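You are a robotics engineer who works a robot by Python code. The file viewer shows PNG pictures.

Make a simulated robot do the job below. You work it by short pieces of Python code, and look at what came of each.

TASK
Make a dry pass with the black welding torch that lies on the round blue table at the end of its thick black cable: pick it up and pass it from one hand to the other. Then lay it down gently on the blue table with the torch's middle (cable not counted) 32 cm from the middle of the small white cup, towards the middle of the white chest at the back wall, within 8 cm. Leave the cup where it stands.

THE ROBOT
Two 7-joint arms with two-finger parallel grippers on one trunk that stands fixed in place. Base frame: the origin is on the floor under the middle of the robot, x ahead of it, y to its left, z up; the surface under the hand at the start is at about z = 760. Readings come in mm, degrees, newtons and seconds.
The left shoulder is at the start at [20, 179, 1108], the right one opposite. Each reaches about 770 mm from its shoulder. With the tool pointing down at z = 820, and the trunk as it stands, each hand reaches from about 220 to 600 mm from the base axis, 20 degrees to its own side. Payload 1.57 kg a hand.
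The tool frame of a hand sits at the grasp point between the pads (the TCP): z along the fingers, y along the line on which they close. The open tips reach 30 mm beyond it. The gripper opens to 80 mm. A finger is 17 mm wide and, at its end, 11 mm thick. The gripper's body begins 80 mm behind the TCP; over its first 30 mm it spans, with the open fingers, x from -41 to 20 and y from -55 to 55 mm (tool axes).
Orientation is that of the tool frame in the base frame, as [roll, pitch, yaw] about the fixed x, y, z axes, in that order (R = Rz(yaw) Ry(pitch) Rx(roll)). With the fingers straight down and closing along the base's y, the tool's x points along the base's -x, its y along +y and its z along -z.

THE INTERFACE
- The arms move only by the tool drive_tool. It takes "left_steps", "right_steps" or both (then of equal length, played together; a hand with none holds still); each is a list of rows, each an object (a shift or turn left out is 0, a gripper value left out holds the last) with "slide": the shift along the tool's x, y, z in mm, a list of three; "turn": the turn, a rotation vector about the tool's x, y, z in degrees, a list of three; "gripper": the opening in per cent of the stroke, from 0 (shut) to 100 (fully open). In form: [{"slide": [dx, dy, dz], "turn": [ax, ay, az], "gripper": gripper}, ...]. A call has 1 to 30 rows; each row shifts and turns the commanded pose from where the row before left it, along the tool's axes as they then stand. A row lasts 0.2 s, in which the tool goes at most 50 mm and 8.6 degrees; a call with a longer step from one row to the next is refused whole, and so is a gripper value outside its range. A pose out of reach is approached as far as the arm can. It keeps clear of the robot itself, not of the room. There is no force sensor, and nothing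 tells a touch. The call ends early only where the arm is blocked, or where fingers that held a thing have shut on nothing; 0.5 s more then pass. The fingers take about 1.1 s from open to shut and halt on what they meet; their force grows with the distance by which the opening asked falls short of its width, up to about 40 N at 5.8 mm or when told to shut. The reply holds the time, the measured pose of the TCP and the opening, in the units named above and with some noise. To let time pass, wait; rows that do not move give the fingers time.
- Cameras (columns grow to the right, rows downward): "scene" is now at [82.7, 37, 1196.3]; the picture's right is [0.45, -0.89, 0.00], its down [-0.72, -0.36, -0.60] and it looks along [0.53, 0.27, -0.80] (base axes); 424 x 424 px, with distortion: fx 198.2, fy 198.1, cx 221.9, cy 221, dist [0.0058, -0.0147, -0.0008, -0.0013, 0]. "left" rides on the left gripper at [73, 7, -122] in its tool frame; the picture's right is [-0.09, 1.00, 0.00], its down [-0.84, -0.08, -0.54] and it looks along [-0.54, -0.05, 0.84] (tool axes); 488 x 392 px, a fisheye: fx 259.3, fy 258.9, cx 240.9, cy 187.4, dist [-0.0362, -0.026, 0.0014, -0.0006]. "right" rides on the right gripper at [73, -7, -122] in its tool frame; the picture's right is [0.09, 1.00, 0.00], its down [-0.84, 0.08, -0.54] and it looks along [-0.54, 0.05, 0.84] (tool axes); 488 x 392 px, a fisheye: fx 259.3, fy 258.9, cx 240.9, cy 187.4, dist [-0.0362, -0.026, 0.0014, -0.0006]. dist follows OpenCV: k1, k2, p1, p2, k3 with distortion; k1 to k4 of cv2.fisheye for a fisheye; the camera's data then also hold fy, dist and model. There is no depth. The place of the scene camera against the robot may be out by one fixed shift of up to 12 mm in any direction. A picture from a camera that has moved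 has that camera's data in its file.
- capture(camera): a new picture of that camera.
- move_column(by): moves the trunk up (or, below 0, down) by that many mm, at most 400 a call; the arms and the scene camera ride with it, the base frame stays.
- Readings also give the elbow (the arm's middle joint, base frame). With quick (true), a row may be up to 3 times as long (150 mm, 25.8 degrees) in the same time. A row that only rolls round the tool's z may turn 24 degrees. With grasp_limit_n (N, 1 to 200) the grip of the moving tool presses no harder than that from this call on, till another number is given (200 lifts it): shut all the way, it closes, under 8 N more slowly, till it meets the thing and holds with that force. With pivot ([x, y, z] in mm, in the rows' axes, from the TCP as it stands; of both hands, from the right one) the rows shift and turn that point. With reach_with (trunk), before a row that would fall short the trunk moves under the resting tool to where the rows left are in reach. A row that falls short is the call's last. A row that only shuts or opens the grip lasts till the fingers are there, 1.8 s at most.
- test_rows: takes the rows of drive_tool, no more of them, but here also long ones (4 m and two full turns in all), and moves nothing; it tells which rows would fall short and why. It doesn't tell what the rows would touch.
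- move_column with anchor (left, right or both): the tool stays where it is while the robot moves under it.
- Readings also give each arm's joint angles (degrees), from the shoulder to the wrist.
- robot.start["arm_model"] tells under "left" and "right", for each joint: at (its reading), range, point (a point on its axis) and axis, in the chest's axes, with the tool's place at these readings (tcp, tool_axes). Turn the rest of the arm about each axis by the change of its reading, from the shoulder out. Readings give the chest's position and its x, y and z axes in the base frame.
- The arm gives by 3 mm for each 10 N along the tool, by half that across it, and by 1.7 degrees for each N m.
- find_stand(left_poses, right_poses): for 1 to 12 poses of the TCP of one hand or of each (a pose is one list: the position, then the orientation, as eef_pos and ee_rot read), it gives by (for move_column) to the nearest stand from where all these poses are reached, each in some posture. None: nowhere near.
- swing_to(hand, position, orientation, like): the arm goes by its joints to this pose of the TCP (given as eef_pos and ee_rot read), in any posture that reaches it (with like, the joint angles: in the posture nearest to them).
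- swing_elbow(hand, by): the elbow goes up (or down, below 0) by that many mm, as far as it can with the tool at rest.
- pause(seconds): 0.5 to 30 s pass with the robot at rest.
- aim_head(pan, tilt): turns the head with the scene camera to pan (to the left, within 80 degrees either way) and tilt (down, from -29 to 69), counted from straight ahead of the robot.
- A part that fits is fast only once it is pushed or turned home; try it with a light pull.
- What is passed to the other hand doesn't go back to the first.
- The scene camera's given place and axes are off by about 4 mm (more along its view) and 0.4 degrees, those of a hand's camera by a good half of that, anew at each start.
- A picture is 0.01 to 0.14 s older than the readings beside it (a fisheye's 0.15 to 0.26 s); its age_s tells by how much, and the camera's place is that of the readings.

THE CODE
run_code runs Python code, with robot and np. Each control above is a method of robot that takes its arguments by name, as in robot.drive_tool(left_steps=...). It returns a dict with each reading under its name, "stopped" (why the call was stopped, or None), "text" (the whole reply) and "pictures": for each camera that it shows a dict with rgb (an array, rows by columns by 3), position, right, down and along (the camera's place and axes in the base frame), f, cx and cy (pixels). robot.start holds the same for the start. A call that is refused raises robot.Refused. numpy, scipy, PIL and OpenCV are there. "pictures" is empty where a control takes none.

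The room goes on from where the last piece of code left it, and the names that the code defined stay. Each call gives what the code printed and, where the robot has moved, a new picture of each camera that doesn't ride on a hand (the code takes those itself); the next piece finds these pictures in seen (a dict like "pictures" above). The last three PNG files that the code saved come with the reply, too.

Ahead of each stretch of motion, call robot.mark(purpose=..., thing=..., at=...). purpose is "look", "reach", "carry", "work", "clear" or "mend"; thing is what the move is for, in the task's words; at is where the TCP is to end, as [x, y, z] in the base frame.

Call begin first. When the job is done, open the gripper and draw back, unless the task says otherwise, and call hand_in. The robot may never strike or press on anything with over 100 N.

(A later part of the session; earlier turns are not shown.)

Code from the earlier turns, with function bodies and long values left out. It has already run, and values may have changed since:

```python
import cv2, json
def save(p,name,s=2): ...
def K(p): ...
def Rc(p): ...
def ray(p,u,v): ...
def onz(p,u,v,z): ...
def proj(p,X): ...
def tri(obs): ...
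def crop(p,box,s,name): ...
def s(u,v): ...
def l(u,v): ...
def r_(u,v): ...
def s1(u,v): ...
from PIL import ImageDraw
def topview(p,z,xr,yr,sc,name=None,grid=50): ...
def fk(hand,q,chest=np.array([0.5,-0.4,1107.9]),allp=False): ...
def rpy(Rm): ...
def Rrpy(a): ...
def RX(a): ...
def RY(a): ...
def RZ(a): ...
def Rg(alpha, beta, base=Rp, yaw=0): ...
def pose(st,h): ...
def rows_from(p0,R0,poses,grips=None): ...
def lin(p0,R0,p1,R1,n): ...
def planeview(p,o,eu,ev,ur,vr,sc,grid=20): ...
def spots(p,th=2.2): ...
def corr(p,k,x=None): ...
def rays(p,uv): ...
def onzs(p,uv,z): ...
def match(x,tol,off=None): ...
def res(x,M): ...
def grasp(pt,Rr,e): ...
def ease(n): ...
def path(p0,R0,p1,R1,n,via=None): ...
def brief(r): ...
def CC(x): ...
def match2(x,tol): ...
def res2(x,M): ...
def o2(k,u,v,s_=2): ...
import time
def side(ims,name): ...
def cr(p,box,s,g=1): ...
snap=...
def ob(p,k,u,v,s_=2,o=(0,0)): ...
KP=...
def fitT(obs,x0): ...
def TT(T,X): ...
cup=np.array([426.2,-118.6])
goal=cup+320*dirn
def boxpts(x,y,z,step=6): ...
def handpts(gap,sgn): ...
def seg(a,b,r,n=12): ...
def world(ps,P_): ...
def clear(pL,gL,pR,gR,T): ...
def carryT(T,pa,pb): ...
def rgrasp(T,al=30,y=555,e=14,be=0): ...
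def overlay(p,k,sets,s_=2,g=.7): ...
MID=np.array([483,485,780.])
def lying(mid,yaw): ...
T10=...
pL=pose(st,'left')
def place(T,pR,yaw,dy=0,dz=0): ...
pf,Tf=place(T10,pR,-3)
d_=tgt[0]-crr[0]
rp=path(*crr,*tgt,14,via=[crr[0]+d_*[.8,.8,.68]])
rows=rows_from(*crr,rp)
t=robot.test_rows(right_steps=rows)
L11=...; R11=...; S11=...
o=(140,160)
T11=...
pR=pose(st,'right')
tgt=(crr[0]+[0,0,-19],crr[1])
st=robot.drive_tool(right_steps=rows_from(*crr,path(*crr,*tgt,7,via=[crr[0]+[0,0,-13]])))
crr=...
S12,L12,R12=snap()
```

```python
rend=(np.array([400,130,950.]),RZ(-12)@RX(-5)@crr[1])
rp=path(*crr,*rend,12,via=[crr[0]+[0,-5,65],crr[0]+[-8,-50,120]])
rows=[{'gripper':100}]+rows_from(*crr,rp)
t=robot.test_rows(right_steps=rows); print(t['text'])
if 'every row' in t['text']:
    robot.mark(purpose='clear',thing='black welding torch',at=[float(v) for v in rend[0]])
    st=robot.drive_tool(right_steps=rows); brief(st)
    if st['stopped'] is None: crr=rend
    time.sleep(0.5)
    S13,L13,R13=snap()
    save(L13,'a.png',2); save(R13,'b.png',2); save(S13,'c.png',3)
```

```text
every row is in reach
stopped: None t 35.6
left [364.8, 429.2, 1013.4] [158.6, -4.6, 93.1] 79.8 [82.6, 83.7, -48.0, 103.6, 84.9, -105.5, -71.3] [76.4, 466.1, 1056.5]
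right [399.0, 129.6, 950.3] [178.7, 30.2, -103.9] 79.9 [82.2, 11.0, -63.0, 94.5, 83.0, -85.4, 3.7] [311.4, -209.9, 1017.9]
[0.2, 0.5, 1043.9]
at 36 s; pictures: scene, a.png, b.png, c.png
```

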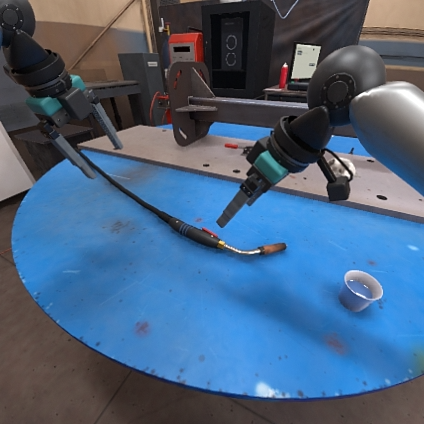

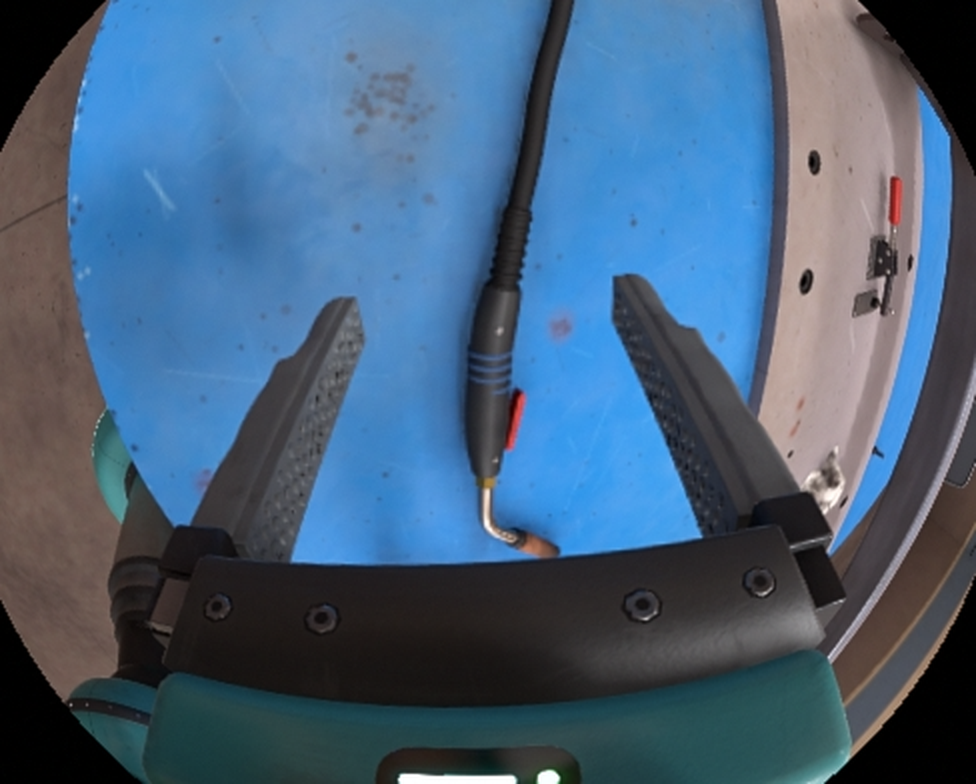

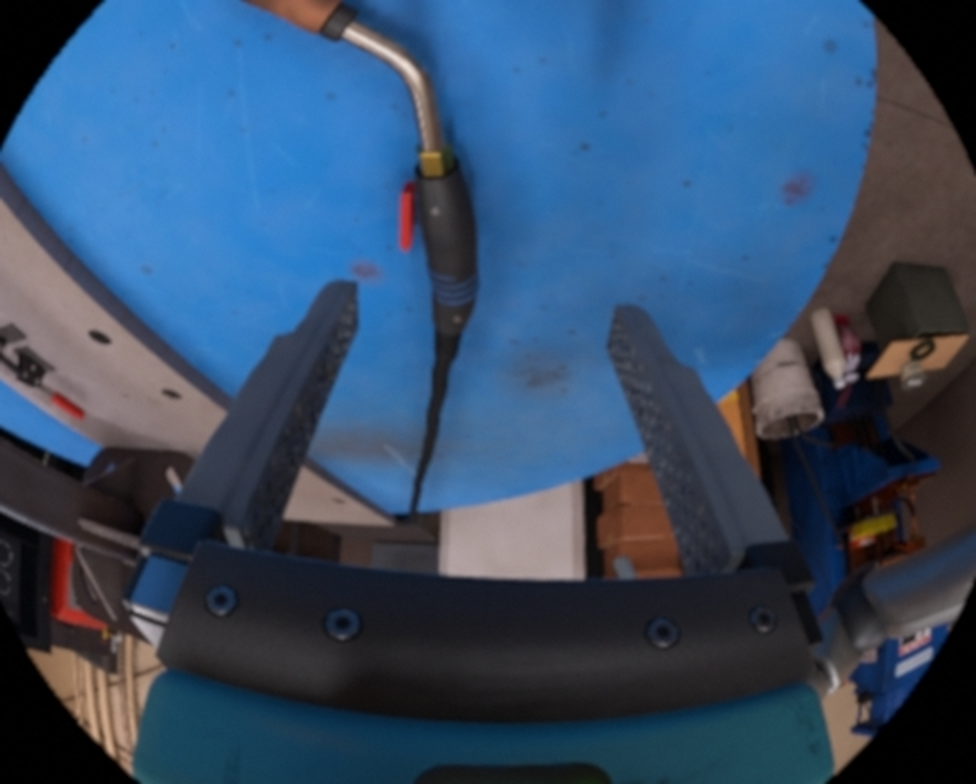

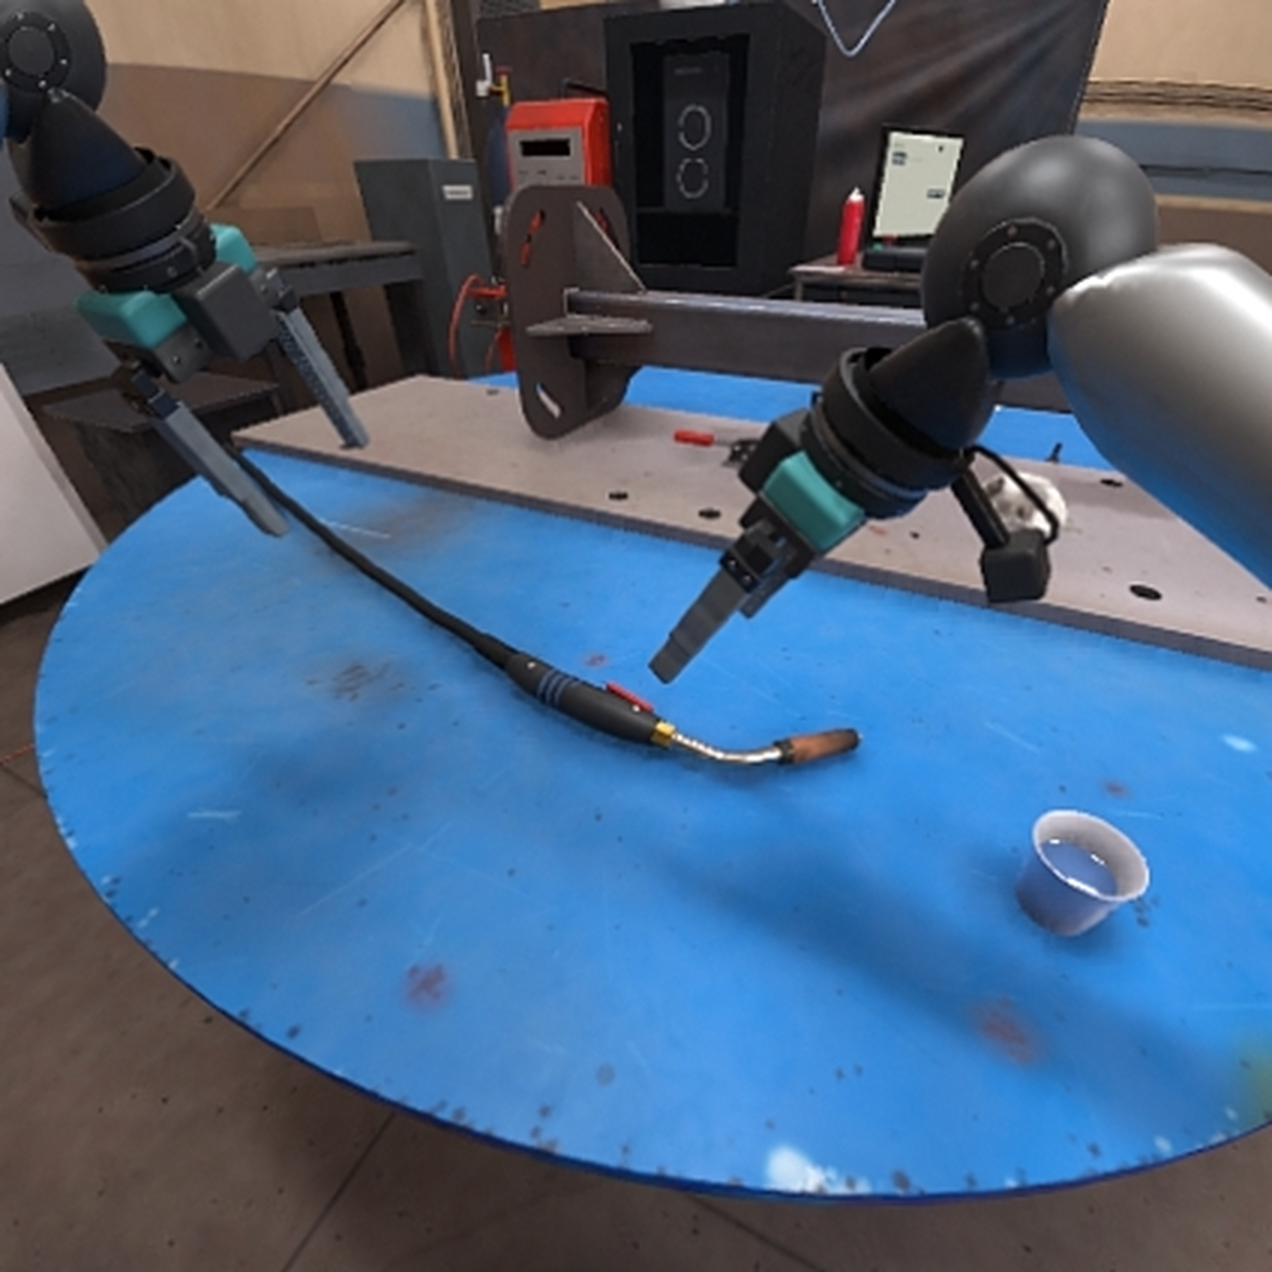

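```python
T13=fitT([('rs',ob(L13,'l',500,330)),('fs',ob(L13,'l',495,460)),('br',ob(L13,'l',486,482)),('rs',ob(S13,'s',531,665,3)),('fs',ob(S13,'s',636,708,3)),('br',ob(S13,'s',663,735,3)),('col',ob(S13,'s',786,751,3)),('tip',ob(S13,'s',856,738,3)),('fs',ob(R13,'r',436,211)),('rs',ob(R13,'r',456,320)),('col',ob(R13,'r',339,21))],np.array([435,335,780,0,0,-3.]))
for nm,m in [('mid',MID),('bbox with sleeve',[501,495,780]),('bbox no sleeve',[501,464,780]),('mass guess',[466,515,780]),('handle centre',[460,540,780])]:
    w=TT(T13,m); print(nm,w,'from cup',np.linalg.norm(w[:2]-cup).round(),'off goal',np.linalg.norm(w[:2]-goal).round())
print('cup now',onz(*ob(S13,'s',1090,857,3),815.9))
robot.pause(seconds=3)
S14,L14,R14=snap()
for a,b,box in [(R13,R14,(190,65,250,170)),(L13,L14,(225,140,270,250))]:
    g=lambda p:p['rgb'][box[1]:box[3],box[0]:box[2]].astype(np.float32).mean(2)
    w=np.eye(2,3,dtype=np.float32); _,w=cv2.findTransformECC(g(a),g(b),w,cv2.MOTION_TRANSLATION); print('shift px',w[:,2].round(2).tolist())
im=topview(corr(S14,'s'),780,(300,650),(-220,600),1.5); d=ImageDraw.Draw(im)
u,v=(600-goal[1])*1.5,(650-goal[0])*1.5; d.ellipse([u-120,v-120,u+120,v+120],outline='lime'); d.ellipse([u-3,v-3,u+3,v+3],fill='lime')
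w=TT(T13,MID);u,v=(600-w[1])*1.5,(650-w[0])*1.5; d.ellipse([u-3,v-3,u+3,v+3],fill='magenta'); im.save('a.png')
```

```text
fit [458.4 334.8 780.    0.    0.7  -7.2] res [ 0.4  0.6  1.1  0.3  0.4 -1.6  0.7  0.1  0.6 -0.3  0.9 -0.4 -0.4 -0.
  0.2 -0.1  0.7  0.5  1.1 -0.7  0.5  0. ]
mid [465.5 224.  779.8] from cup 345.0 off goal 28.0
bbox with sleeve [484.6 231.6 779.6] from cup 355.0 off goal 46.0
bbox no sleeve [480.7 200.9 779.6] from cup 324.0 off goal 31.0
mass guess [452.4 255.9 780. ] from cup 375.0 off goal 55.0
handle centre [449.6 281.4 780.1] from cup 401.0 off goal 81.0
cup now [ 425.8 -119.7  815.9]
shift px [0.14000000059604645, -0.7099999785423279]
shift px [0.009999999776482582, -0.009999999776482582]
at 39 s; pictures: scene, a.png
```

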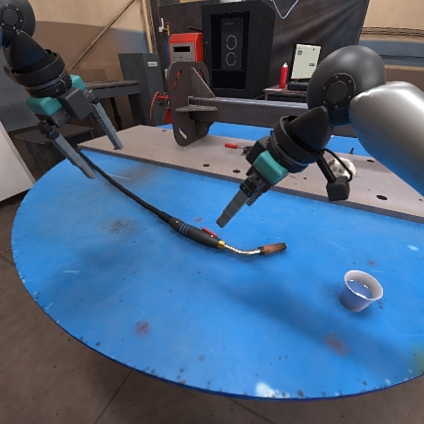

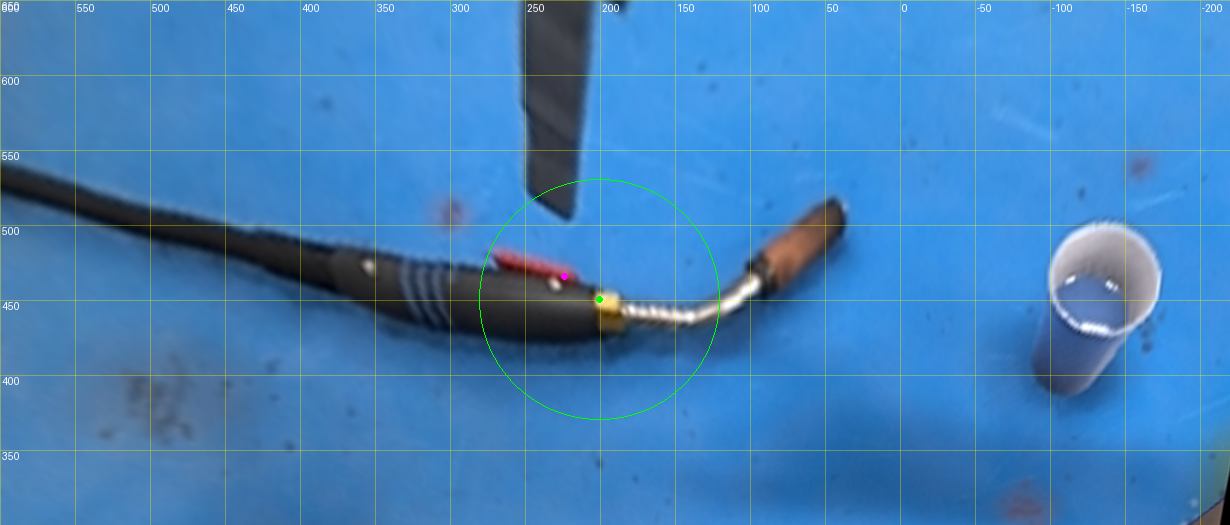

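Request:
hand_in()

```text
Handed in.
```

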